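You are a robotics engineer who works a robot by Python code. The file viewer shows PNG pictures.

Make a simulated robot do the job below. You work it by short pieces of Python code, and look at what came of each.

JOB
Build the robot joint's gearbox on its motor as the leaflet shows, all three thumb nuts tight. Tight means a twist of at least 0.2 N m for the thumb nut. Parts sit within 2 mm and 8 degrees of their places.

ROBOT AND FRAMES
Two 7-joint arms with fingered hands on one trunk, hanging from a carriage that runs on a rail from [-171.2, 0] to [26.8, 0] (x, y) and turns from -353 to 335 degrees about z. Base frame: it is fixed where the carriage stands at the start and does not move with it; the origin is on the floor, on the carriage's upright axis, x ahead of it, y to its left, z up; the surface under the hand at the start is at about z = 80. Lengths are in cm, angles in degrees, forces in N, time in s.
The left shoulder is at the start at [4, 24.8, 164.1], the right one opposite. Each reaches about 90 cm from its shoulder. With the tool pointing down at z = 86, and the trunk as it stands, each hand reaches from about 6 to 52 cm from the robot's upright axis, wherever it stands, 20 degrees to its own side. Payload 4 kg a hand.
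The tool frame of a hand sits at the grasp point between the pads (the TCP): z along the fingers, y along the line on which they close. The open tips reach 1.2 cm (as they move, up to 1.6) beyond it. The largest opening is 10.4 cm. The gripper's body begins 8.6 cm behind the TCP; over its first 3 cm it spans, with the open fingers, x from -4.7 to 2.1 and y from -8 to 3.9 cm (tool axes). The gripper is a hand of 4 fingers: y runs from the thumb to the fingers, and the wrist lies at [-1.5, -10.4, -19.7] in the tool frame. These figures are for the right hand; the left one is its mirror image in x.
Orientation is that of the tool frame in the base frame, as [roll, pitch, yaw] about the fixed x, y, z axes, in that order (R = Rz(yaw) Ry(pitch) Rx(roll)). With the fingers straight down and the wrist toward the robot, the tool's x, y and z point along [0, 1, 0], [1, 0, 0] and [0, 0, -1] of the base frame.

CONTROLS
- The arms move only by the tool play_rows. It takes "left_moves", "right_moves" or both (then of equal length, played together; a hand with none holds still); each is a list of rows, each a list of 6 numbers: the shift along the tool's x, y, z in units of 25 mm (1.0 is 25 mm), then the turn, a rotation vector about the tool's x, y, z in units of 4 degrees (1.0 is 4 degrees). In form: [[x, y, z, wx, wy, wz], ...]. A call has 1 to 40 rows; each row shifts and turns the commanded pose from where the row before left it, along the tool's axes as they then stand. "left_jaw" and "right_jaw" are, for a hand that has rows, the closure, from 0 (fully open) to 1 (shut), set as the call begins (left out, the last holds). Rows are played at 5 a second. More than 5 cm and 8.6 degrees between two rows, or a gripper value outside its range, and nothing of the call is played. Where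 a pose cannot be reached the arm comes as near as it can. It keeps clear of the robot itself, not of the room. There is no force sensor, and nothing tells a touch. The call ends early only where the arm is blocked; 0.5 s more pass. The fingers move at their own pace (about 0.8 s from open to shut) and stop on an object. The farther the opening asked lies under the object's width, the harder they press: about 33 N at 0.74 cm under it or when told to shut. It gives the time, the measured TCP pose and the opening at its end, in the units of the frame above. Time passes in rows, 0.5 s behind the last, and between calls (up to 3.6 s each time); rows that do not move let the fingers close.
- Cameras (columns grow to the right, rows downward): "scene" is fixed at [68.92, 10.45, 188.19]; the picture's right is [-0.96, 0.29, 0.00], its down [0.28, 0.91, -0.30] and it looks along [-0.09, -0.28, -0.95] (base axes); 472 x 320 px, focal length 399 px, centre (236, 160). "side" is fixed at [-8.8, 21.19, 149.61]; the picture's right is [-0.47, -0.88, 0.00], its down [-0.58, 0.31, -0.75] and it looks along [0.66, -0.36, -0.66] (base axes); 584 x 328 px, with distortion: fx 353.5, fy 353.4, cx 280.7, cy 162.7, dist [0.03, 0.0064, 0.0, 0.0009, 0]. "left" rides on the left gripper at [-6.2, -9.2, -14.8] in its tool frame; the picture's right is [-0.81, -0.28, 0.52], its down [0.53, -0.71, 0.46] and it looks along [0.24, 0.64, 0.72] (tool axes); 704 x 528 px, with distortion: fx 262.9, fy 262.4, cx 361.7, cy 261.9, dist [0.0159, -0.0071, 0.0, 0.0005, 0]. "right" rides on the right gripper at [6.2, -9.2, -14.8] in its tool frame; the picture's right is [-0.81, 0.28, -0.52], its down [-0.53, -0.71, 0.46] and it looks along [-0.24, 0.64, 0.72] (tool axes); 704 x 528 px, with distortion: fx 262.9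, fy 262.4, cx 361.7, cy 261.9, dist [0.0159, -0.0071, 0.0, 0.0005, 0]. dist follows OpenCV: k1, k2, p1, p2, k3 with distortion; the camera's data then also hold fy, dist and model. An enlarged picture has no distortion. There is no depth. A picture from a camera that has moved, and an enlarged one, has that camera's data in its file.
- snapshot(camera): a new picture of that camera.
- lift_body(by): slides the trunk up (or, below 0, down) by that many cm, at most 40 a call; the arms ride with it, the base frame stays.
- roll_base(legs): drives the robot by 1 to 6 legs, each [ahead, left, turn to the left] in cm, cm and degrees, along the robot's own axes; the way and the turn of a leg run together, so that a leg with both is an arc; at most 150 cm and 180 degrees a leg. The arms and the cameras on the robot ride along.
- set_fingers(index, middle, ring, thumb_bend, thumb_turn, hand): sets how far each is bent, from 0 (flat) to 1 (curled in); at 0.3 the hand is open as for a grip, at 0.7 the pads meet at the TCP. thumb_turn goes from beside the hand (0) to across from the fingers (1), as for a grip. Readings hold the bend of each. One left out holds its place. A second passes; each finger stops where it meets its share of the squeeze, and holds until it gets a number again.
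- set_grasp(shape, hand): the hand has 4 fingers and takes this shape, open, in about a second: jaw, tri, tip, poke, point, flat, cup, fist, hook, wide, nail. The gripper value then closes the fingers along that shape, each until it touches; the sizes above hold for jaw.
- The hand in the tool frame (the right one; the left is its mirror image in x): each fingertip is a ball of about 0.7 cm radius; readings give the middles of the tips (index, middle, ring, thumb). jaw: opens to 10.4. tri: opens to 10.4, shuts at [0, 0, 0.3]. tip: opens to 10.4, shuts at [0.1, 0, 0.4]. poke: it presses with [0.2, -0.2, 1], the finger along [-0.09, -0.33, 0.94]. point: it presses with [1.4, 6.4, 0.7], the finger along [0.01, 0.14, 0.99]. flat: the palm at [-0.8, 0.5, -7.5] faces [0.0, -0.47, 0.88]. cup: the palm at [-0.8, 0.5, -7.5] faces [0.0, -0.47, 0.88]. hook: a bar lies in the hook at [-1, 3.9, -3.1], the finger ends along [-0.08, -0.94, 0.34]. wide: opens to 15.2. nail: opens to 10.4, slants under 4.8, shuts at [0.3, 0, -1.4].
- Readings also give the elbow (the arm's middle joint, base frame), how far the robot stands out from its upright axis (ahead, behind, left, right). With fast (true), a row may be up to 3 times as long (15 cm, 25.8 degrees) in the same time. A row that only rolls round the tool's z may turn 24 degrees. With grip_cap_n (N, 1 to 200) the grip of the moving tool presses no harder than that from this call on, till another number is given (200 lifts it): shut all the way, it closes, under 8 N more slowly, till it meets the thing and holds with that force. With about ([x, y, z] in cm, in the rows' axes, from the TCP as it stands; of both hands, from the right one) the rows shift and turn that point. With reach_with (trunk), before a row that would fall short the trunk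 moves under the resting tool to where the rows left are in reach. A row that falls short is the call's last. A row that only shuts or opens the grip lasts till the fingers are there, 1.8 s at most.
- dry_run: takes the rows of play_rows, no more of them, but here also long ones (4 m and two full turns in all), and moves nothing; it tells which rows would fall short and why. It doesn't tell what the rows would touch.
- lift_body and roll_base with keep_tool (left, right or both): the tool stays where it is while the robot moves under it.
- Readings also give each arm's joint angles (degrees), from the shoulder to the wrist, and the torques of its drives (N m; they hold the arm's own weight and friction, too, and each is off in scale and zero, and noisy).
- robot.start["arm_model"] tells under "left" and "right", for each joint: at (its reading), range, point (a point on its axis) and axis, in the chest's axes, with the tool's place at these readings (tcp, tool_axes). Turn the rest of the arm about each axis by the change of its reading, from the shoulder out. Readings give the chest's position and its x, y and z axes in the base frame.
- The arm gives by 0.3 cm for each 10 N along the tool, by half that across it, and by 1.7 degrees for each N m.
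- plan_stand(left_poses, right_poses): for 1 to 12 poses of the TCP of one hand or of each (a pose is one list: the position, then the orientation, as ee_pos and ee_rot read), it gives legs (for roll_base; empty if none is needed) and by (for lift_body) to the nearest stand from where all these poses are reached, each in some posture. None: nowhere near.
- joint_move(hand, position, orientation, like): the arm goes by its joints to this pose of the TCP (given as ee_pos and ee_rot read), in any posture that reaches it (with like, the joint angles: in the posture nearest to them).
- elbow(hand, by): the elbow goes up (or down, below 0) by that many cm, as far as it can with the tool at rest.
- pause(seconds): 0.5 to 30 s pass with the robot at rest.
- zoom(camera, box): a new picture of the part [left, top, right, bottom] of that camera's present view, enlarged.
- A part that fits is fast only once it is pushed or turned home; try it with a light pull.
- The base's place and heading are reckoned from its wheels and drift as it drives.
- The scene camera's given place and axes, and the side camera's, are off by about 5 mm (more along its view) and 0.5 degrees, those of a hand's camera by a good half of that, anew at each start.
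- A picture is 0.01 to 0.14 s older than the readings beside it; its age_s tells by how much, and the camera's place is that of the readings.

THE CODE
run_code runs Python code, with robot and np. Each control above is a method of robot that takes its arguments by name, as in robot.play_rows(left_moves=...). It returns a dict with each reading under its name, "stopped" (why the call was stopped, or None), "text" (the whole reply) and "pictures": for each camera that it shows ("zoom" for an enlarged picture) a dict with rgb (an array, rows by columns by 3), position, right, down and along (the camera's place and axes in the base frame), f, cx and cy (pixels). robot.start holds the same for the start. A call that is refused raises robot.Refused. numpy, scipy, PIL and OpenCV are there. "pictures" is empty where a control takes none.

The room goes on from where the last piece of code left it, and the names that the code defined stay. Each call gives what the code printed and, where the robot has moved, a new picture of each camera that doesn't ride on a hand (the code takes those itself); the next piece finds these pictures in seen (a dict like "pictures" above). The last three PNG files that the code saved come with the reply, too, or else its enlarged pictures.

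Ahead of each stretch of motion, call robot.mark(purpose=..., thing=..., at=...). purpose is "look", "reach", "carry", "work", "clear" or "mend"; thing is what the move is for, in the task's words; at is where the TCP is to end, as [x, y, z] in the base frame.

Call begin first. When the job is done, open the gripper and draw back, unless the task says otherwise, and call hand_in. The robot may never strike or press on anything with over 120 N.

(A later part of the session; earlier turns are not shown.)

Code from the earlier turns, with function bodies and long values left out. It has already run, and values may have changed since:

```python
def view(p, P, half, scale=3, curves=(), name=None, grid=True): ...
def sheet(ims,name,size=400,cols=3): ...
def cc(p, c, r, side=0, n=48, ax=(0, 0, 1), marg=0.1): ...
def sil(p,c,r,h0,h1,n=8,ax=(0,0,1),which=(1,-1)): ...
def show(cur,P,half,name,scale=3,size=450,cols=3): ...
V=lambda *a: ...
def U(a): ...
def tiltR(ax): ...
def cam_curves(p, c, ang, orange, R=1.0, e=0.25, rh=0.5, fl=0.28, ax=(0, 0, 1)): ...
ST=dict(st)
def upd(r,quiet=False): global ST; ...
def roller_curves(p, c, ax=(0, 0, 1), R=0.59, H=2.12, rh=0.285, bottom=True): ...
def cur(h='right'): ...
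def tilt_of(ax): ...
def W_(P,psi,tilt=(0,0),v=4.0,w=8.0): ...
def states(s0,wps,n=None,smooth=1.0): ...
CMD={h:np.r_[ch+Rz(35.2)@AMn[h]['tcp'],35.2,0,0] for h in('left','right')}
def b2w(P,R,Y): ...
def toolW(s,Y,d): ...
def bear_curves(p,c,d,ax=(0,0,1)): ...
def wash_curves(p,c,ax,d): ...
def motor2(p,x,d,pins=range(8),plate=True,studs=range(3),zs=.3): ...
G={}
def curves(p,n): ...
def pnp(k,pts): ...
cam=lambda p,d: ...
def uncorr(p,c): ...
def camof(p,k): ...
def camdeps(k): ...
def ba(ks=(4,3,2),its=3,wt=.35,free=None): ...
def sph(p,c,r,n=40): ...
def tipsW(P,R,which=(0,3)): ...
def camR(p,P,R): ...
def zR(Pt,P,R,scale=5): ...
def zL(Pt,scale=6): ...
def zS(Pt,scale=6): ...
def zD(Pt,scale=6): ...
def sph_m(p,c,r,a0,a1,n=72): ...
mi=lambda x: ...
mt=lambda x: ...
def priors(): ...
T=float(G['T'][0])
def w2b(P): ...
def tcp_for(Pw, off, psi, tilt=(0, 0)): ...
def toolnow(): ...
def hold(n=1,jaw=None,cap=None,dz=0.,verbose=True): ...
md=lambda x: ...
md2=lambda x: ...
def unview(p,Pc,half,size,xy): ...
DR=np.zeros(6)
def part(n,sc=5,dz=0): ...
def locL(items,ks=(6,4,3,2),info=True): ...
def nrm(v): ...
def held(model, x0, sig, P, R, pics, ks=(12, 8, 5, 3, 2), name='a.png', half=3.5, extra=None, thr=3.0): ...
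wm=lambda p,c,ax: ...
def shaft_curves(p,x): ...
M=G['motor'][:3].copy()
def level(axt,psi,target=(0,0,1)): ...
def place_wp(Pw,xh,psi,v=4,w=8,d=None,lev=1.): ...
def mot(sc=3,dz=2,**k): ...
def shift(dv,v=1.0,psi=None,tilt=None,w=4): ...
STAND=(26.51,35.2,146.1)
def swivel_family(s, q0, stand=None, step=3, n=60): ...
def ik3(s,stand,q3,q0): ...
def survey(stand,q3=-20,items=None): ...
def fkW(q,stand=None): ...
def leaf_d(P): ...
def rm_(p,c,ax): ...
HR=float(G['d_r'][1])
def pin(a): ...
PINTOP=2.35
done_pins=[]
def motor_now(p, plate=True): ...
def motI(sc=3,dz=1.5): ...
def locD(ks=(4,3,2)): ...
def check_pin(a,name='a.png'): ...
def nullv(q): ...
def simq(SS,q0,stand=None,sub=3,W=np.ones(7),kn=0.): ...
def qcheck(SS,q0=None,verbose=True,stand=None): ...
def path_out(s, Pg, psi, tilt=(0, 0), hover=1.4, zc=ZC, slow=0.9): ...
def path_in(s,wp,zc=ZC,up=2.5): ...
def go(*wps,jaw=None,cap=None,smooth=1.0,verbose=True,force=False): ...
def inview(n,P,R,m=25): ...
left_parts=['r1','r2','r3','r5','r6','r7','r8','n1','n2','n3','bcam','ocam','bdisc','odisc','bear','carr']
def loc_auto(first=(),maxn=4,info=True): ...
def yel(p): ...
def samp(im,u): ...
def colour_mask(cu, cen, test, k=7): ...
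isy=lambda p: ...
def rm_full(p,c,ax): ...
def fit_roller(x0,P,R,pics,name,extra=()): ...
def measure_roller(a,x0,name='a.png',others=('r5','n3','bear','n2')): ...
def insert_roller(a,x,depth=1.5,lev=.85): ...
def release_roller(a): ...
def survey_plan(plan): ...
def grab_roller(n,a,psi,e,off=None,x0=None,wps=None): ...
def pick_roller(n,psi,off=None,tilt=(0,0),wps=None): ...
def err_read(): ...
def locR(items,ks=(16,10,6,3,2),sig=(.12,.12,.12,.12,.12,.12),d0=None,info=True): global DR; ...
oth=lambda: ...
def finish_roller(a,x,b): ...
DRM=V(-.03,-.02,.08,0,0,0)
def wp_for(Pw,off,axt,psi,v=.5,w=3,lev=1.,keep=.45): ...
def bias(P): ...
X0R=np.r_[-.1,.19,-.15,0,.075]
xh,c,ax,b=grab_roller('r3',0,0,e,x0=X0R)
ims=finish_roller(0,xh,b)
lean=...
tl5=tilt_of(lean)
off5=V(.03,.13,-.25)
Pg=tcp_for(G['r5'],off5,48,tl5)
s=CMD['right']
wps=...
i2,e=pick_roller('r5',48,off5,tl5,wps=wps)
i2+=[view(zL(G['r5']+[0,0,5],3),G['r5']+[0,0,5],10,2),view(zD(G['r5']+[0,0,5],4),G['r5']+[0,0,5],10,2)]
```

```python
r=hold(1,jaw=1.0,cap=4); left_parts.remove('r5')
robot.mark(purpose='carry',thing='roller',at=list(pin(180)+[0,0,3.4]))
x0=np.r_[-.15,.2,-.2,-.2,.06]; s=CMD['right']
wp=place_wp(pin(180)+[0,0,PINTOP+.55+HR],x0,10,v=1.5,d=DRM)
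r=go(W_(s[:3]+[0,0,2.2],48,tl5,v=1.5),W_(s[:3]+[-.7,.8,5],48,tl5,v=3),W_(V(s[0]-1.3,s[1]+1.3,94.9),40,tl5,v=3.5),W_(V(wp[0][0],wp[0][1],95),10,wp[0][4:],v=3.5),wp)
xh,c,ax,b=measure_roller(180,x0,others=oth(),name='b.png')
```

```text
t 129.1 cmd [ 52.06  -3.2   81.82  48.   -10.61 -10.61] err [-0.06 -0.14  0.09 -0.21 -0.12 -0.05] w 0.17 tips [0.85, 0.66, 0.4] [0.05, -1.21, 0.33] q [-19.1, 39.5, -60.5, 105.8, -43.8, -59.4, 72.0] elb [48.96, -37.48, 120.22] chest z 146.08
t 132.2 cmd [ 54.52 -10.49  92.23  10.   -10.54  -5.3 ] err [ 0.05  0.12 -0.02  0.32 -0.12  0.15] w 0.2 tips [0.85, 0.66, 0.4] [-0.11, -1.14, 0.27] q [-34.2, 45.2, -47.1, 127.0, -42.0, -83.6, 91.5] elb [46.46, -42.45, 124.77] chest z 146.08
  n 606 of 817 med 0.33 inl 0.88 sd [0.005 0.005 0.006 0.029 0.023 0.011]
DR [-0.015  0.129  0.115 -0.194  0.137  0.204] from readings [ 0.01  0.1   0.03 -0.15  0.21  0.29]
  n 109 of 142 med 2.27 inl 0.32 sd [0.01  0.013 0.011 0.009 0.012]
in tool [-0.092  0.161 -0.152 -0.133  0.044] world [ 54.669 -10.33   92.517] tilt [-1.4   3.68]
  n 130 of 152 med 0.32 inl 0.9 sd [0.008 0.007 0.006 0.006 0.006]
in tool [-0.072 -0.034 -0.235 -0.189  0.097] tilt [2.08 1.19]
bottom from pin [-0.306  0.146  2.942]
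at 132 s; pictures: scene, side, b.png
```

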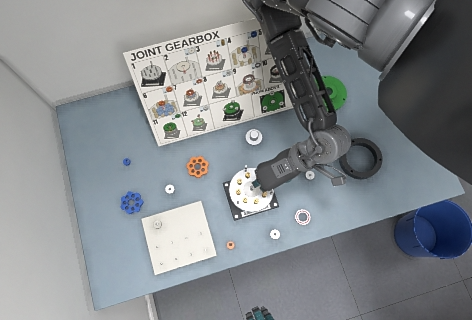

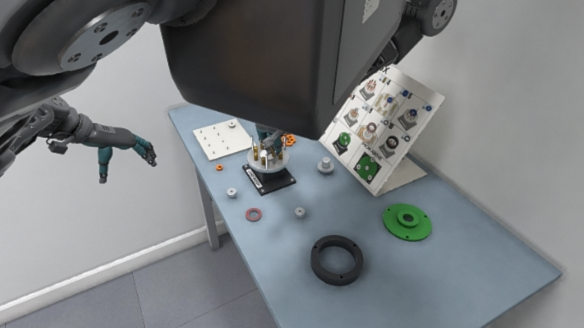

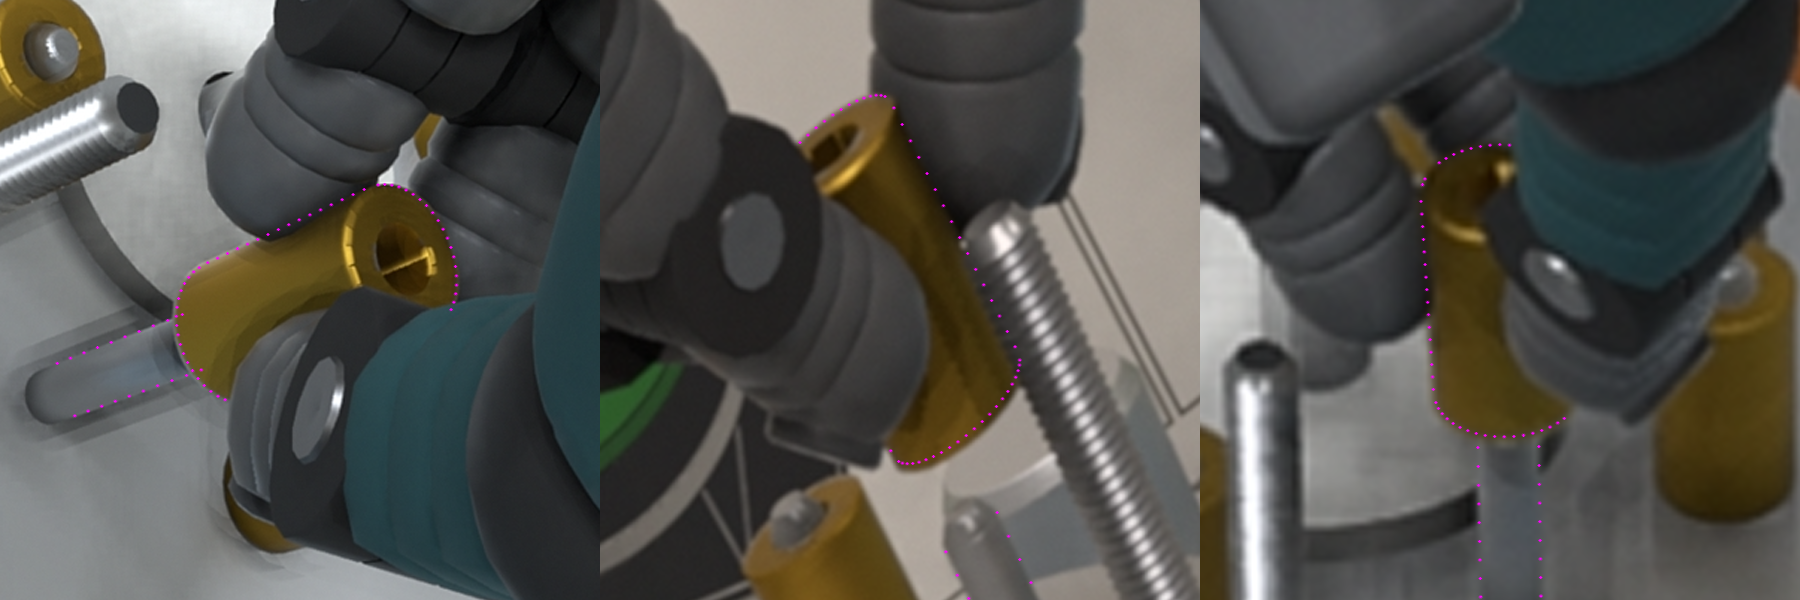

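```python
ims=finish_roller(180,xh,b); sheet(ims,'a.png',450,3)
```

```text
t 133.3 cmd [ 54.78 -10.59  91.78  10.    -9.67  -6.92] err [-0.19  0.07 -0.04  0.08  0.    0.08] w 0.02 tips [0.85, 0.66, 0.4] [-0.07, -1.22, 0.43] q [-34.6, 45.2, -47.4, 125.5, -44.4, -82.3, 94.0] elb [46.5, -42.54, 124.88] chest z 146.08
  n 617 of 815 med 0.32 inl 0.87 sd [0.005 0.005 0.006 0.027 0.024 0.011]
DR [-0.066  0.094  0.074 -0.059  0.103 -0.011] from readings [-0.23  0.05  0.01 -0.01  0.09  0.07]
  n 117 of 142 med 0.83 inl 0.64 sd [0.011 0.009 0.007 0.008 0.008]
in tool [-0.116 -0.017 -0.115 -0.214  0.061] world [ 54.707 -10.527  91.983] tilt [-1.29 -1.55]
  n 131 of 148 med 0.43 inl 0.84 sd [0.009 0.008 0.006 0.007 0.006]
in tool [-0.117 -0.023 -0.149 -0.231  0.058] tilt [-1.34 -2.52]
bottom from pin [0.049 0.091 2.376]
t 134.4 cmd [ 54.75 -10.65  90.9   10.    -9.67  -6.92] err [ 0.02  0.16  0.03  0.09  0.02 -0.02] w 0.02 tips [0.85, 0.66, 0.4] [-0.07, -1.22, 0.43] q [-34.2, 44.5, -47.5, 123.9, -44.6, -81.5, 94.4] elb [46.13, -42.47, 124.52] chest z 146.08
  n 115 of 132 med 0.41 inl 0.81 sd [0.01  0.008 0.006 0.007 0.006]
in tool [-0.116 -0.003 -0.133 -0.221  0.077] tilt [-0.41 -1.84]
inserted: bottom [0.03 0.03 1.55]
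t 135.7 cmd [ 54.75 -10.65  90.9   10.    -9.67  -6.92] err [ 0.03  0.16  0.04  0.09  0.02 -0.02] w 1.56 tips [0.8, 1.57, 0.37] [-0.04, -1.66, 0.43] q [-34.3, 44.6, -47.5, 123.9, -44.6, -81.4, 94.5] elb [46.13, -42.47, 124.52] chest z 146.08
at 136 s; pictures: scene, side, c.png, a.png
```

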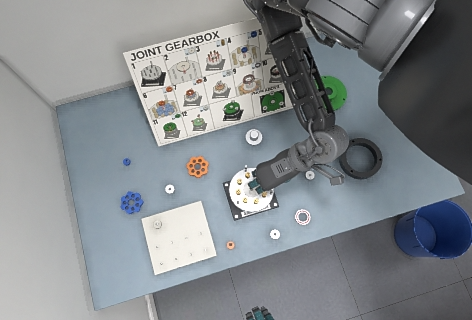

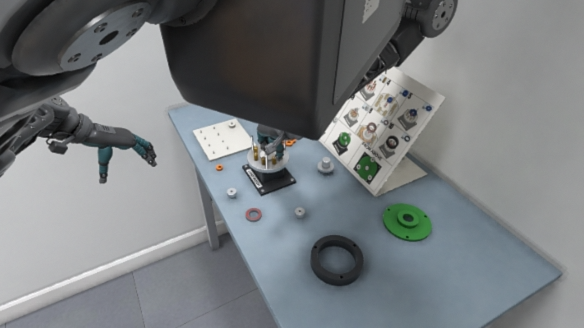

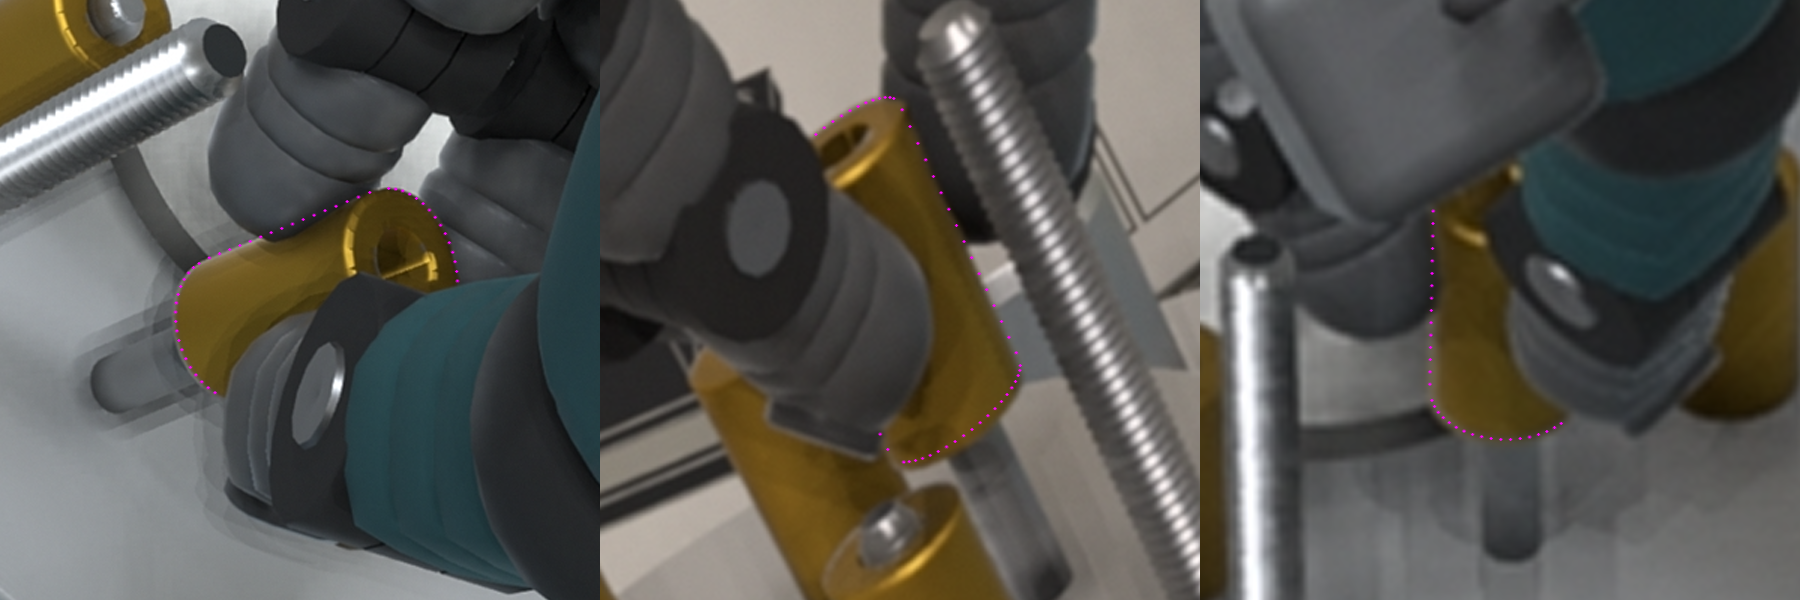

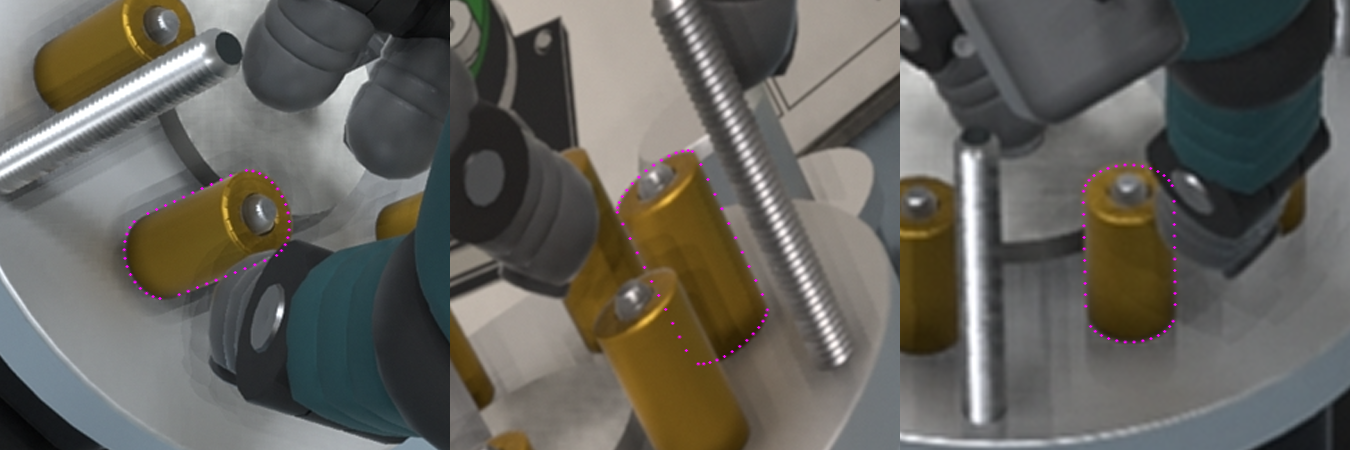

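```python
bcam=G['bcam']; bcc=bcam[:3]+G['d_c'][1]*U(bcam[3]); print(bcam,bcc,G['d_c'],G['motor'])
psi2=112.5; psi1=psi2-(180-bcam[3]); print(psi1)
s=CMD['right']; Pg=tcp_for(V(bcc[0],bcc[1],T+.93),(.1,-.05,-1.42),psi1)
wo=[W_(V(s[0],s[1],94.6),s[3],s[4:],v=2.5),W_(V(68,-15,94.5),-10,v=4),W_(V(Pg[0],Pg[1],87),psi1,v=4)]
SS=states(s,wo+[W_(Pg,psi1)]); q,bad=qcheck(SS)
wp=W_(V(58.3,-10.5,90),psi2,v=1.5)
for via in([((80,-20,90),-20),((66,-9,94.3),50),((58.3,-10.5,94.3),112.5)],[((80,-15,90),0),((70,-6,93),70),((58.3,-10.5,94.3),112.5)],[((74,-20,92),-20),((60,-9,94.3),50),((58.3,-10.5,94.3),112.5)]):
    S2=states(SS[-1],[W_(Pg+[0,0,2.5],psi1,v=.8)]+[W_(a,b,v=3.5) for a,b in via]+[wp]); qcheck(S2,q)
```

```text
[ 88.83049118 -30.11104801  80.79052974  12.6177288 ] [ 89.07295423 -30.05677232  80.79052974] [0.98134916 0.24846363 0.49585189 0.31482501] [ 58.3018982  -10.52316954  87.53961034  -0.03469672]
-54.88227120226429
ok  end [ -5  42 -18  65   4 -60 110] j1min -38 j2 41 60 j4 65 131 |j5| 44 j6 -83 -60 |j7| 112 elbow y -45 step 9 rows 16
ok  end [ 17  79 -84 116  88 -12 -66] j1min -35 j2 41 85 j4 65 126 |j5| 88 j6 -64 -7 |j7| 109 elbow y -45 step 34 rows 30
ok  end [ 27  79 -94 116  90 -10 -65] j1min -23 j2 41 84 j4 65 122 |j5| 89 j6 -63 -8 |j7| 109 elbow y -43 step 26 rows 29
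BAD end [ 17  79 -84 116  89 -12 -66] j1min -42 j2 41 85 j4 65 130 |j5| 88 j6 -67 -8 |j7| 112 elbow y -46 step 40 rows 31
at 136 s; pictures: none, as the robot has not moved
```

```python
sh=np.r_[Pg[0],Pg[1],87,psi1,0,0]; qh,_=qcheck(states(s,wo)); print('elbow at hover',fkW(qh)[2][3])
for q3 in(-5,5,15):
    q1,e,pts=ik3(sh,STAND,q3,qh); print(q3,np.round(q1),np.round(pts[3],1))
    q2,_=qcheck(states(sh,[W_(Pg,psi1)]),q1)
    via=[((79,-19,91),-15),((66,-9,94.2),55),((58.3,-10.5,94.2),112.5)]
    S2=states(np.r_[Pg,psi1,0,0],[W_(Pg+[0,0,2.5],psi1,v=.8)]+[W_(a,b,v=3.5) for a,b in via]+[wp]); qcheck(S2,q2)
```

```text
ok  end [-14  50 -12  83  10 -70 110] j1min -38 j2 44 60 j4 83 131 |j5| 44 j6 -83 -69 |j7| 112 elbow y -45 step 8 rows 14
elbow at hover [ 56.47599067 -39.27381998 124.75431782]
-5 [-15.  44.  -5.  83.   6. -71. 104.] [ 54.5 -38.2 122.7]
ok  end [ -6  38 -11  65   0 -60 105] j1min -15 j2 37 44 j4 65 83 |j5| 5 j6 -70 -60 |j7| 105 elbow y -38 step 6 rows 4
BAD end [ 14  79 -81 116  88 -12 -66] j1min -41 j2 37 85 j4 65 125 |j5| 88 j6 -64 -8 |j7| 105 elbow y -45 step 35 rows 29
5 [-15.  35.   5.  83.  -2. -71.  94.] [ 51.7 -35.6 119.8]
ok  end [ -7  31   0  65  -7 -60  98] j1min -15 j2 30 34 j4 65 83 |j5| 7 j6 -70 -59 |j7| 97 elbow y -35 step 6 rows 4
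ok  end [ 10  78 -76 115  88 -13 -66] j1min -46 j2 30 85 j4 65 125 |j5| 87 j6 -64 -8 |j7| 97 elbow y -46 step 34 rows 29
15 [-13.  25.  15.  83. -10. -70.  84.] [ 49.3 -31.8 117. ]
ok  end [ -6  23  11  65 -15 -58  90] j1min -13 j2 23 24 j4 65 83 |j5| 15 j6 -69 -58 |j7| 89 elbow y -31 step 6 rows 4
ok  end [  3  78 -69 115  87 -14 -66] j1min -48 j2 23 84 j4 65 125 |j5| 87 j6 -62 -8 |j7| 89 elbow y -46 step 32 rows 29
at 136 s; pictures: none, as the robot has not moved
```

```python
q2,_=qcheck(states(sh,[W_(Pg,psi1)]),qh)
for via in([((82,-14,87),60),((72,-9,91),112.5),((65,-9.5,94),112.5)],[((86,-20,85),40),((76,-12,89),112.5),((66,-10,94),112.5)],[((84,-18,87),50),((68,-10,93.8),112.5)],[((80,-14,87),70),((68,-10,93.8),112.5)]):
    S2=states(np.r_[Pg,psi1,0,0],[W_(Pg+[0,0,2.5],psi1,v=.8)]+[W_(a,b,v=3.5) for a,b in via]+[W_((58.3,-10.5,94),112.5,v=3.5),wp]); qcheck(S2,q2)
```

```text
ok  end [ -5  42 -18  65   4 -60 110] j1min -13 j2 41 50 j4 65 83 |j5| 10 j6 -69 -60 |j7| 109 elbow y -39 step 6 rows 4
ok  end [  65   74 -138  115  -43    1   74] j1min -18 j2 41 75 j4 65 120 |j5| 43 j6 -62 17 |j7| 109 elbow y -42 step 16 rows 33
ok  end [  42   78 -112  115  -88    7  114] j1min -17 j2 41 83 j4 65 120 |j5| 94 j6 -62 29 |j7| 120 elbow y -42 step 12 rows 35
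ok  end [  54   77 -124  115  -84    4  112] j1min -19 j2 41 82 j4 65 120 |j5| 93 j6 -62 18 |j7| 121 elbow y -42 step 13 rows 32
ok  end [  60   75 -131  115  -79    2  108] j1min -20 j2 41 81 j4 65 120 |j5| 93 j6 -62 16 |j7| 122 elbow y -43 step 14 rows 32
at 136 s; pictures: none, as the robot has not moved
```

```python
for via in([((70,-12,94),-30),((58,-4,94.3),40),((58.3,-8,94.3),112.5)],[((70,-14,94),-40),((58.3,-10.5,94.3),0)],[((72,-8,93),-20),((62,0,94.3),70),((58.3,-7,94.3),112.5)]):
    S2=states(np.r_[Pg,psi1,0,0],[W_(Pg+[0,0,2.5],psi1,v=.8)]+[W_(a,b,v=3.5) for a,b in via]+[W_((58.3,-10.5,94),112.5,v=3.5),wp]); qcheck(S2,q2)
for z0 in(86,92):
  qa,_=qcheck(states(np.r_[Pg,psi1,0,0],[W_(V(Pg[0],Pg[1],z0),psi1)]),q2,verbose=False)
  for q3 in(-10,0):
    qb,e,pts=ik3(np.r_[58.3,-10.5,95,112.5,0,0],STAND,q3,[-40,50,-5,125,65,-45,-65]); print(z0,np.round(qb),np.round(pts[3]))
    print([(np.round(fkW(qa+(qb-qa)*t)[0]).astype(int).tolist(),int(np.degrees(np.arccos(min(1,-fkW(qa+(qb-qa)*t)[1][2,2]))))) for t in np.linspace(0,1,9)])
```

```text
ok  end [ 28  79 -96 116  90 -10 -65] j1min -26 j2 41 82 j4 65 131 |j5| 89 j6 -88 -9 |j7| 114 elbow y -43 step 29 rows 35
BAD end [ 27  79 -95 116  90 -10 -65] j1min -32 j2 41 85 j4 65 133 |j5| 89 j6 -92 -7 |j7| 117 elbow y -45 step 42 rows 35
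ok  end [ 27  79 -95 116  90 -10 -65] j1min -19 j2 41 82 j4 65 126 |j5| 89 j6 -83 -9 |j7| 110 elbow y -42 step 23 rows 34
86 [-47.  72. -10. 124.  80. -29. -64.] [ 57. -46. 137.]
[([89, -30, 86], 0), ([85, -28, 86], 11), ([81, -25, 86], 20), ([77, -23, 87], 25), ([73, -21, 88], 27), ([70, -18, 89], 24), ([66, -16, 91], 18), ([62, -13, 93], 10), ([58, -10, 95], 0)]
86 [-50.  56.   0. 124.  75. -43. -70.] [ 50. -47. 132.]
[([89, -30, 86], 0), ([84, -27, 85], 13), ([80, -25, 85], 23), ([75, -23, 86], 29), ([71, -21, 87], 30), ([67, -18, 88], 28), ([64, -16, 90], 21), ([61, -13, 92], 12), ([58, -10, 95], 0)]
92 [-47.  72. -10. 124.  80. -29. -64.] [ 57. -46. 137.]
[([89, -30, 92], 0), ([85, -27, 91], 12), ([80, -24, 90], 22), ([76, -22, 90], 27), ([72, -20, 90], 29), ([68, -18, 91], 26), ([65, -15, 92], 19), ([61, -13, 93], 10), ([58, -10, 95], 0)]
92 [-50.  56.   0. 124.  75. -43. -70.] [ 50. -47. 132.]
[([89, -30, 92], 0), ([84, -27, 90], 13), ([79, -25, 90], 24), ([74, -22, 89], 30), ([70, -20, 90], 32), ([67, -18, 91], 29), ([63, -16, 92], 22), ([61, -13, 93], 12), ([58, -10, 95], 0)]
at 136 s; pictures: none, as the robot has not moved
```

```python
S2=states(np.r_[Pg,psi1,0,0],[W_(Pg+[0,0,2.5],psi1,v=.8),W_((79,-21,90),-20,v=3.5),W_((66,-11,94.2),25,v=3.5)]); q3_,_=qcheck(S2,q2); print(fkW(q3_)[2][3])
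for q3 in(-10,0,10):
    q4,e,pts=ik3(S2[-1],STAND,q3,q3_); print(np.round(q4),np.round(pts[3]))
    qcheck(states(S2[-1],[W_((58.3,-10.5,94),112.5,v=3.5),wp]),q4)
robot.mark(purpose='reach',thing='blue cam',at=list(Pg))
r=go(*wo)
r=upd(robot.set_grasp(shape='nail',hand='right'))
r=go(W_(V(Pg[0],Pg[1],85.5),psi1,v=.6),W_(Pg+[0,0,1.4],psi1,v=1.8),jaw=.71,cap=20)
print(r['right_fingertips'])
P,R=loc_auto(['bcam']); tp=tipsW(P,R); mid=(tp[0]+tp[1])/2; print('cam centre in tool',R.T@(bcc-P))
ims=[]
for p in(zR(mid-[0,0,.8],P,R,3.5),zS(mid),zL(mid)): ims+=show(curves(p,'bcam')+[sph(p,t,.68,20) for t in tp],mid-[0,0,1],4.5,None,size=650)
sheet(ims,'a.png',650,3)
```

```text
ok  end [-37  69 -28 129 -19 -52  93] j1min -37 j2 41 69 j4 65 128 |j5| 18 j6 -64 -52 |j7| 109 elbow y -45 step 8 rows 16
[ 56.66038077 -45.61681507 134.23738951]
[-49.  52. -10. 129. -14. -47.  71.] [ 48. -46. 130.]
BAD end [ 11  78 -78 115  88 -13 -66] j1min -53 j2 51 85 j4 115 128 |j5| 87 j6 -47 -7 |j7| 71 elbow y -47 step 38 rows 16
[-52.  31.   0. 129.  -6. -44.  44.] [ 37. -43. 126.]
ok  end [  0  78 -66 115  87 -15 -66] j1min -56 j2 30 84 j4 115 128 |j5| 86 j6 -43 -8 |j7| 66 elbow y -47 step 33 rows 16
[-49.   4.  10. 129.   6. -44.   7.] [ 27. -33. 123.]
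ok  end [-27  71 -33 115  83 -24 -69] j1min -57 j2 4 80 j4 115 128 |j5| 82 j6 -43 -14 |j7| 68 elbow y -47 step 15 rows 16
t 138.9 cmd [ 89.01 -30.23  87.   -54.88   0.     0.  ] err [-0.04  0.03  0.1   0.08  0.19  0.25] w 1.56 tips [0.8, 1.57, 0.37] [-0.04, -1.66, 0.43] q [-13.9, 50.7, -12.3, 83.3, 10.9, -69.9, 109.3] elb [56.81, -39.53, 125.22] chest z 146.13
t 141.8 cmd [ 89.01 -30.23  80.94 -54.88   0.     0.  ] err [-0.07  0.03 -0.04  0.18  0.11  0.2 ] w 2.98 tips [0.24, 2.19, -1.28] [0.15, -2.4, -1.51] q [-6.7, 43.9, -17.7, 69.3, 5.6, -62.2, 109.7] elb [56.52, -35.65, 121.87] chest z 146.1
[[0.24, 2.19, -1.28], [-0.93, -0.38, -4.68], [-2.57, -0.6, -5.47], [0.15, -2.4, -1.51]]
  n 198 of 368 med 0.48 inl 0.82 sd [0.004 0.002 0.005 0.05  0.109 0.019]
DR [-0.033 -0.063  0.117  0.144  0.169  0.192] from readings [-0.11  0.01  0.01  0.11  0.2   0.18]
cam centre in tool [ 0.16366038 -0.08140745  0.26933213]
at 142 s; pictures: scene, side, a.png
```

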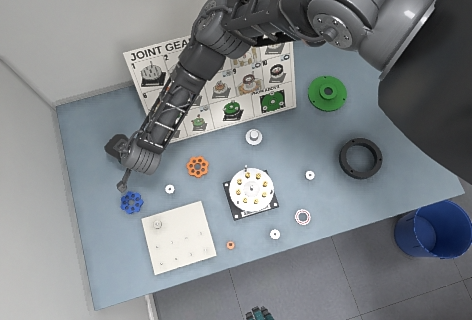

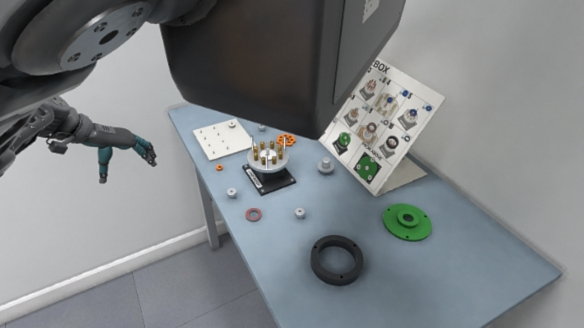

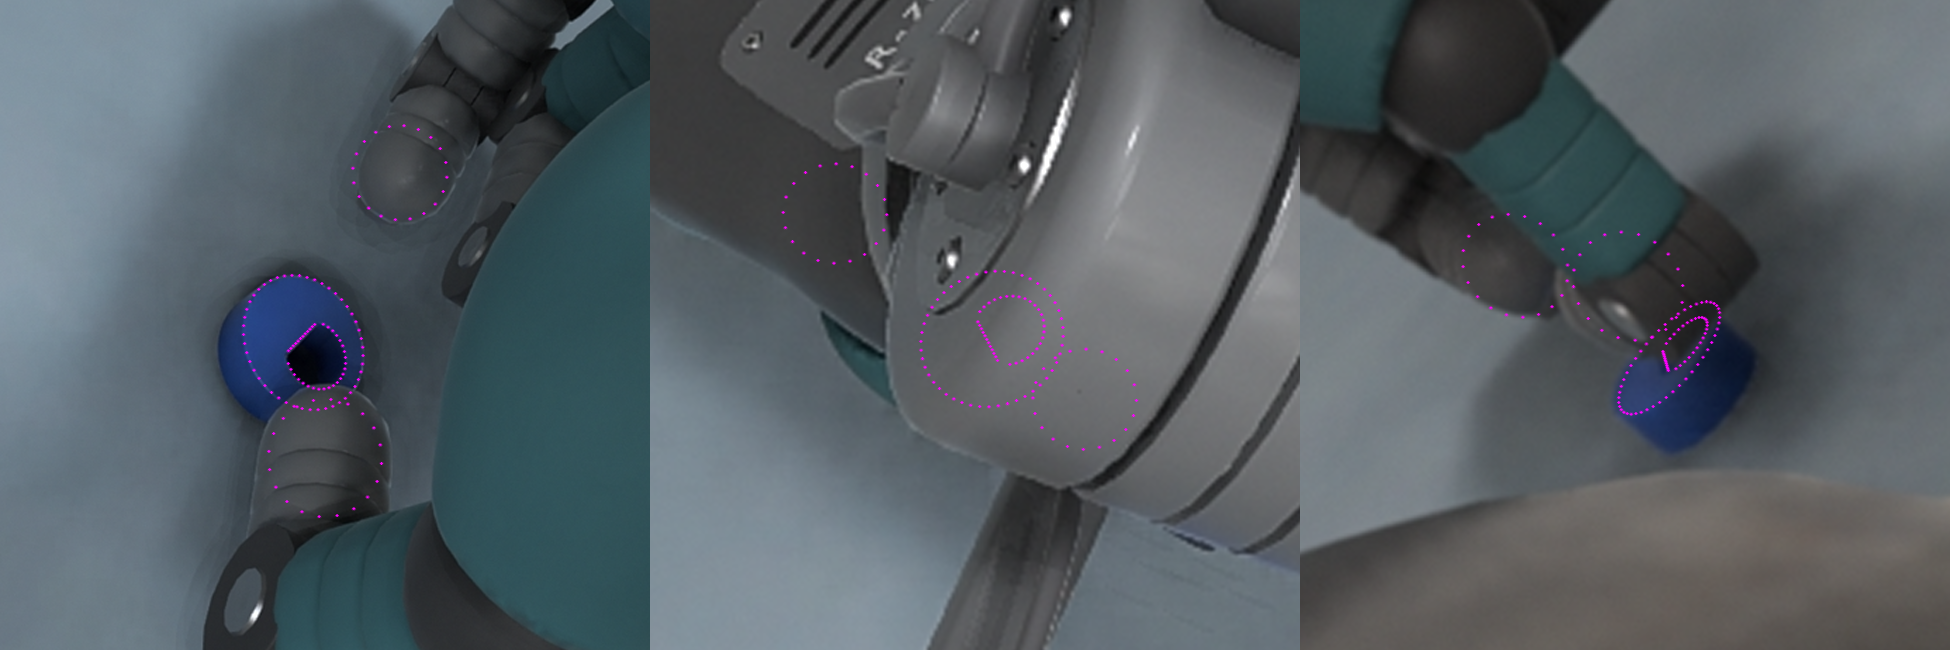

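```python
r=go(shift([0.02,0,-1.53],v=.6),smooth=.7)
P,R=loc_auto(['bcam']); tp=tipsW(P,R); print('cam centre in tool',R.T@(bcc-P),[t[2]-T for t in tp])
ims=[]
for p in(zR(bcc,P,R,5),zL(bcc)): ims+=show(curves(p,'bcam')+[sph(p,t,.68,20) for t in tp],bcc,3,None,size=550)
r=hold(1,jaw=1.0,cap=4); tp=tipsW(P,R)
for p in(zR(bcc,P,R,5),zL(bcc)): ims+=show(curves(p,'bcam')+[sph(p,t,.68,20) for t in tp],bcc,3,None,size=550)
robot.mark(purpose='carry',thing='blue cam',at=list(M+[0,0,1.5]))
if r['right_gripper_width']>.8:
    r=go(shift([0,0,2.5],v=.8)); P,R=toolW(CMD['right'],G['Y'],DR); tp=tipsW(P,R); c_=bcc+[0,0,2.5]
    for p in(zR(c_,P,R,5),zL(c_)): ims+=show(cam_curves(p,bcam[:3]+[0,0,2.5],bcam[3],0,*G['d_c'])+[sph(p,t,.68,20) for t in tp],c_,3,None,size=550)
sheet(ims[0::2]+ims[1::2],'a.png',550,3)
```

```text
t 142.9 cmd [ 89.03 -30.23  79.41 -54.88   0.     0.  ] err [-0.1   0.07  0.14  0.08  0.11  0.2 ] w 2.99 tips [0.24, 2.19, -1.28] [0.15, -2.4, -1.51] q [-4.7, 42.0, -18.6, 65.1, 4.2, -60.0, 109.6] elb [56.74, -34.37, 121.33] chest z 146.1
  n 181 of 368 med 0.59 inl 0.82 sd [0.004 0.001 0.005 0.054 0.114 0.016]
DR [-0.034 -0.098  0.118  0.187  0.191  0.31 ] from readings [-0.14  0.05  0.19  0.11  0.2   0.08]
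cam centre in tool [ 0.1670444  -0.12686003 -1.25997745] [np.float64(0.7673631791585933), np.float64(1.0185198765181696)]
t 144.2 cmd [ 89.03 -30.23  79.41 -54.88   0.     0.  ] err [-0.08  0.11  0.18  0.18  0.11  0.2 ] w 1.57 tips [0.31, 1.39, -1.4] [0.14, -1.68, -1.52] q [-4.8, 42.0, -18.6, 65.2, 4.2, -60.0, 109.6] elb [56.74, -34.37, 121.33] chest z 146.1
t 145.8 cmd [ 89.03 -30.23  81.91 -54.88   0.     0.  ] err [-0.08  0.06 -0.    0.18  0.11  0.2 ] w 1.43 tips [0.35, 1.43, -1.31] [0.34, -1.68, -1.37] q [-7.9, 44.6, -16.6, 71.7, 6.0, -63.6, 109.4] elb [56.6, -36.28, 122.13] chest z 146.1
at 146 s; pictures: scene, side, a.png
```

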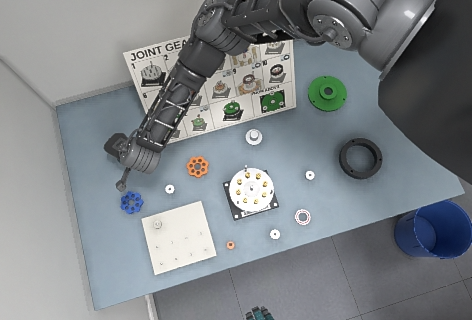

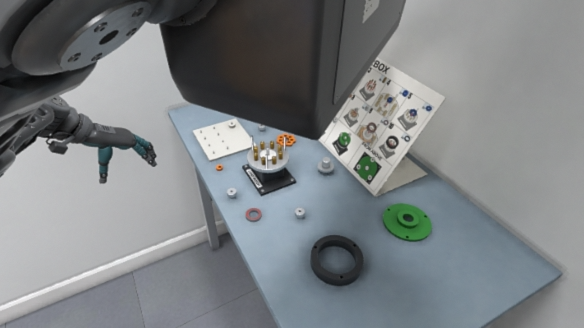

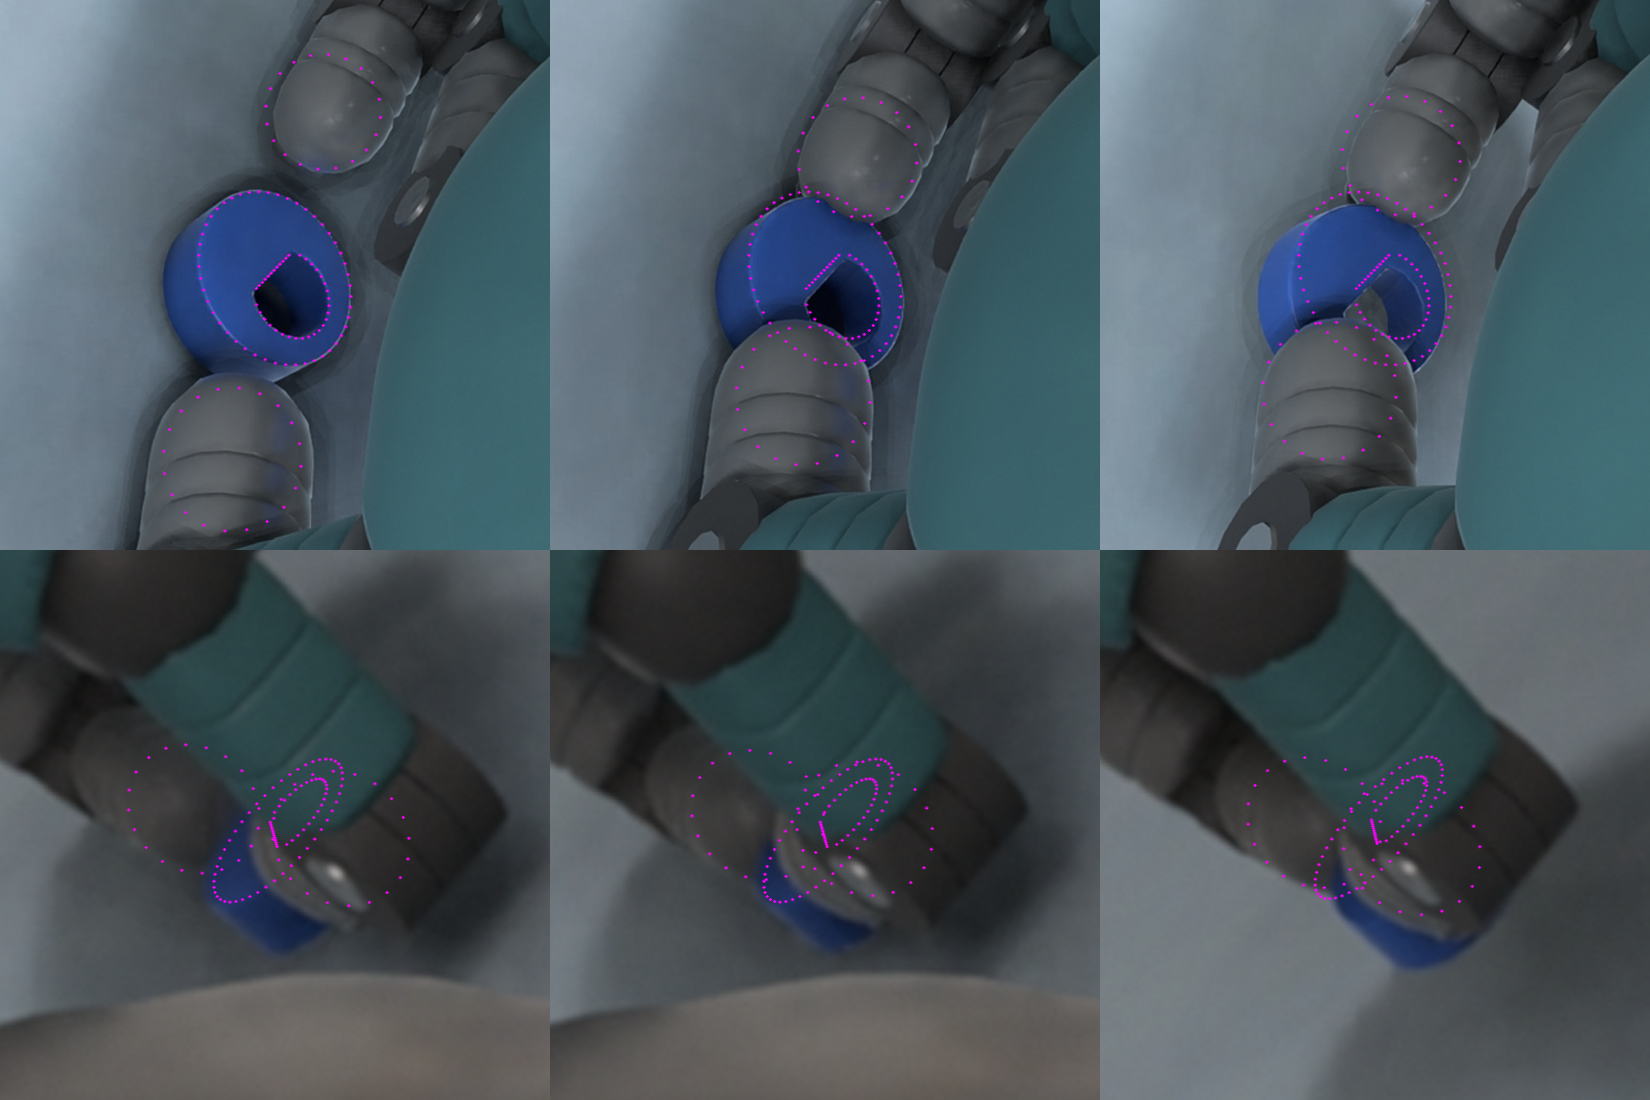

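```python
HC=.755
def cam_model(orange):
    def f(p,c,ax,ang):
        d=G['d_c']; L=cam_curves(p,c,ang,orange,*d,ax=ax); u=tiltR(ax)@U(ang); ce=c+(-d[1] if orange else d[1])*u
        return L+[sil(p,ce,d[0],-HC+.08,-.08,6,ax),cc(p,ce-ax*HC,d[0],1,48,ax,marg=.2)]
    return f
P,R=loc_auto([],info=True) if False else toolW(CMD['right'],G['Y'],DR)
c_=bcc+[0,0,2.4]; x0=np.r_[R.T@(bcam[:3]+[0,0,2.4]-P),0,-.05,bcam[3]]
xh,c,ax=held(cam_model(0),x0,[.2,.2,.2,.15,.15,5],P,R,[zR(c_,P,R,6),zL(c_)],half=2.2,thr=1.5)
rel_b=xh[5]-CMD['right'][3]; print('flat relative to the hand',rel_b,'-> psi',180-rel_b)
s=CMD['right']
for mid_,ps in(((66,-11,94.2),40),((63,-10,94.2),60)):
    S2=states(s,[W_((79,-21,90),-15,v=3.5),W_(mid_,ps,v=3.5)]); q3_,_=qcheck(S2); print(np.round(fkW(q3_)[2][3]))
    for q3 in(-5,5,10):
        q4,e,pts=ik3(S2[-1],STAND,q3,q3_); print('  ',np.round(q4),np.round(pts[3]),end=' ')
        qcheck(states(S2[-1],[W_((58.3,-10.5,94),112.5,v=3.5),wp]),q4)
```

```text
n 147 of 234 med 0.49 inl 0.82 sd [0.006 0.009 0.012 0.006 0.007 0.764]
in tool [-0.078 -0.395 -1.172 -0.048 -0.154 14.019] world [ 88.718 -29.98   83.204] tilt [-7.06  5.33]
flat relative to the hand 68.90078448415602 -> psi 111.09921551584398
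ok  end [-38  76 -27 128 -20 -40  88] j1min -39 j2 44 75 j4 71 127 |j5| 19 j6 -63 -40 |j7| 109 elbow y -45 step 8 rows 14
[ 59. -46. 137.]
   [-53.  55.  -5. 128.  -5. -35.  55.] [ 48. -47. 132.] BAD end [  7  78 -73 115  87 -14 -66] j1min -54 j2 54 85 j4 115 127 |j5| 87 j6 -35 -7 |j7| 65 elbow y -47 step 36 rows 14
   [-53.  31.   5. 128.  13. -37.  17.] [ 37. -43. 127.] ok  end [-14  75 -49 115  85 -19 -67] j1min -56 j2 30 83 j4 115 127 |j5| 84 j6 -36 -9 |j7| 67 elbow y -47 step 25 rows 14
   [-51.  17.  10. 128.  21. -41.  -4.] [ 32. -39. 124.] ok  end [-33  68 -26 115  81 -28 -70] j1min -56 j2 16 76 j4 115 127 |j5| 81 j6 -40 -18 |j7| 69 elbow y -47 step 11 rows 14
ok  end [-36  79 -32 127 -21 -28  76] j1min -41 j2 44 79 j4 71 127 |j5| 22 j6 -63 -27 |j7| 109 elbow y -45 step 8 rows 17
[ 60. -45. 138.]
   [-55.  59.  -5. 127.   8. -26.  32.] [ 50. -48. 134.] ok  end [ -1  78 -64 115  87 -15 -66] j1min -54 j2 58 84 j4 115 127 |j5| 86 j6 -25 -8 |j7| 66 elbow y -47 step 30 rows 12
   [-55.  35.   5. 127.  33. -34. -11.] [ 39. -45. 128.] ok  end [-31  69 -29 115  82 -26 -69] j1min -55 j2 35 77 j4 115 127 |j5| 81 j6 -33 -17 |j7| 69 elbow y -47 step 12 rows 12
   [-89. 114.  10. 127. -40. -44. 120.] [ 72. -34. 143.] BAD end [-97 118  18 115 -88 -12 128] j1min -96 j2 112 117 j4 115 127 |j5| 88 j6 -43 -7 |j7| 127 elbow y -34 step 7 rows 12
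at 146 s; pictures: a.png
```

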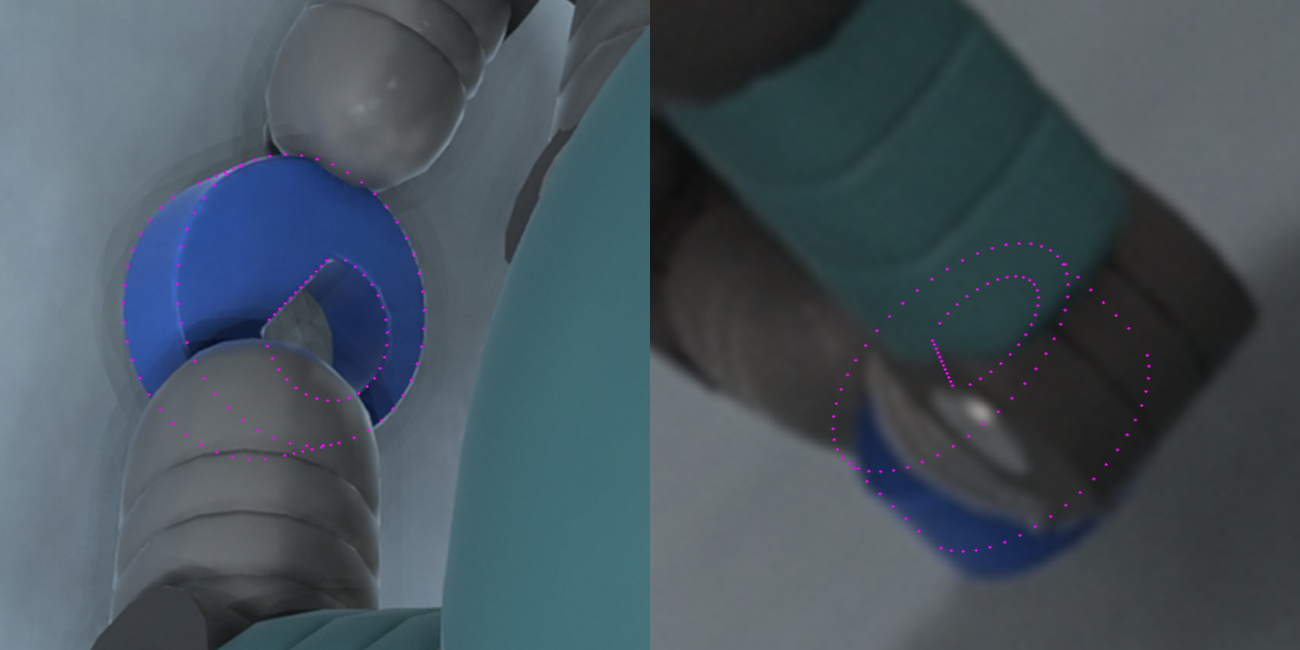

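```python
r=go(W_((79,-21,89.5),-15,v=3.5),W_((63,-10,93.4),60,v=3.5))
dz=127.5-ST['right_elbow'][2]; r=upd(robot.elbow(hand='right',by=float(dz))); print(dz,r['right_joint angles'],r['right_elbow'],np.round(cur()-CMD['right'],2),r['right_gripper_width'])
SHAFT=2.7
psi2=180-rel_b; axt=nrm(V(xh[3],xh[4],-1)); bt=xh[:3]-axt*HC
tl=level(axt,psi2)*.6
wp=W_(tcp_for(M+[0,0,SHAFT+.55],bt,psi2,tl)-DRM[:3],psi2,tl,v=1.2)
r=go(W_(V(wp[0][0],wp[0][1],93.2),psi2,tl,v=3),wp)
def motor_hi(p): # rollers and studs only
    L=motor2(p,G['motor'],G['d_m'],pins=[],plate=True)
    for a in done_pins: L+=roller_curves(p,pin(a)+[0,0,HR],R=G['d_r'][0],H=HR)
    return L
def measure_cam(x0,orange,name='a.png',half=3.2):
    locL([motI(6,2)]+[part(n,6) for n in oth()],info=False)
    P,R=locR([motI(2.5,1)]+[part(n) for n in oth()]); c_=P+R@x0[:3]
    ps=[zR(c_,P,R,5),zL(c_),zD(c_)]
    x,c,ax=held(cam_model(orange),x0,[.15,.15,.15,.1,.1,4],P,R,ps,ks=(10,6,4,3,2),half=half,name=name,thr=1.5,extra=[sil(p,M,.45,.5,2.5,12) for p in ps])
    b=c-ax*HC-M; print('bottom of the hole from the shaft',np.round(b,3),'flat off',round(x[5]-180,1)); return x,b
x0=xh.copy(); x0[5]=180
xh,b=measure_cam(x0,0)
```

```text
t 149.6 cmd [ 63.  -10.   93.4  60.    0.    0. ] err [-0.08  0.11  0.06 -0.1  -0.16  0.32] w 1.52 tips [0.35, 1.43, -1.31] [0.25, -1.65, -1.48] q [-33.8, 78.1, -33.7, 126.3, -19.9, -27.6, 74.8] elb [60.0, -45.13, 137.78] chest z 146.06
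-10.280000000000001 [-53.6, 32.8, 4.7, 126.2, 33.0, -34.4, -14.1] [37.74, -44.12, 127.54] [ 0.04  0.16  0.04 -0.1  -0.17  0.1 ] 1.52
t 154.5 cmd [ 58.21 -10.35  90.26 111.1   -4.3   -3.41] err [-0.06  0.15 -0.04  0.03 -0.1   0.1 ] w 1.52 tips [0.35, 1.43, -1.31] [0.25, -1.65, -1.48] q [-35.1, 64.9, -23.4, 119.1, 61.6, -31.6, -53.3] elb [55.5, -45.44, 132.45] chest z 146.17
  n 592 of 850 med 0.3 inl 0.93 sd [0.003 0.006 0.011 0.024 0.025 0.017]
DR [-0.125  0.027  0.181 -0.101  0.12   0.081] from readings [-0.1   0.13  0.01 -0.1   0.1   0.02]
  n 246 of 354 med 0.47 inl 0.85 sd [0.003 0.005 0.005 0.006 0.007 1.031]
in tool [ -0.103  -0.278  -1.08   -0.07   -0.149 179.077] world [ 58.226 -10.402  91.543] tilt [ 3.47 -2.07]
bottom of the hole from the shaft [-0.121  0.149  3.25 ] flat off -0.9
at 154 s; pictures: scene, side, a.png
```

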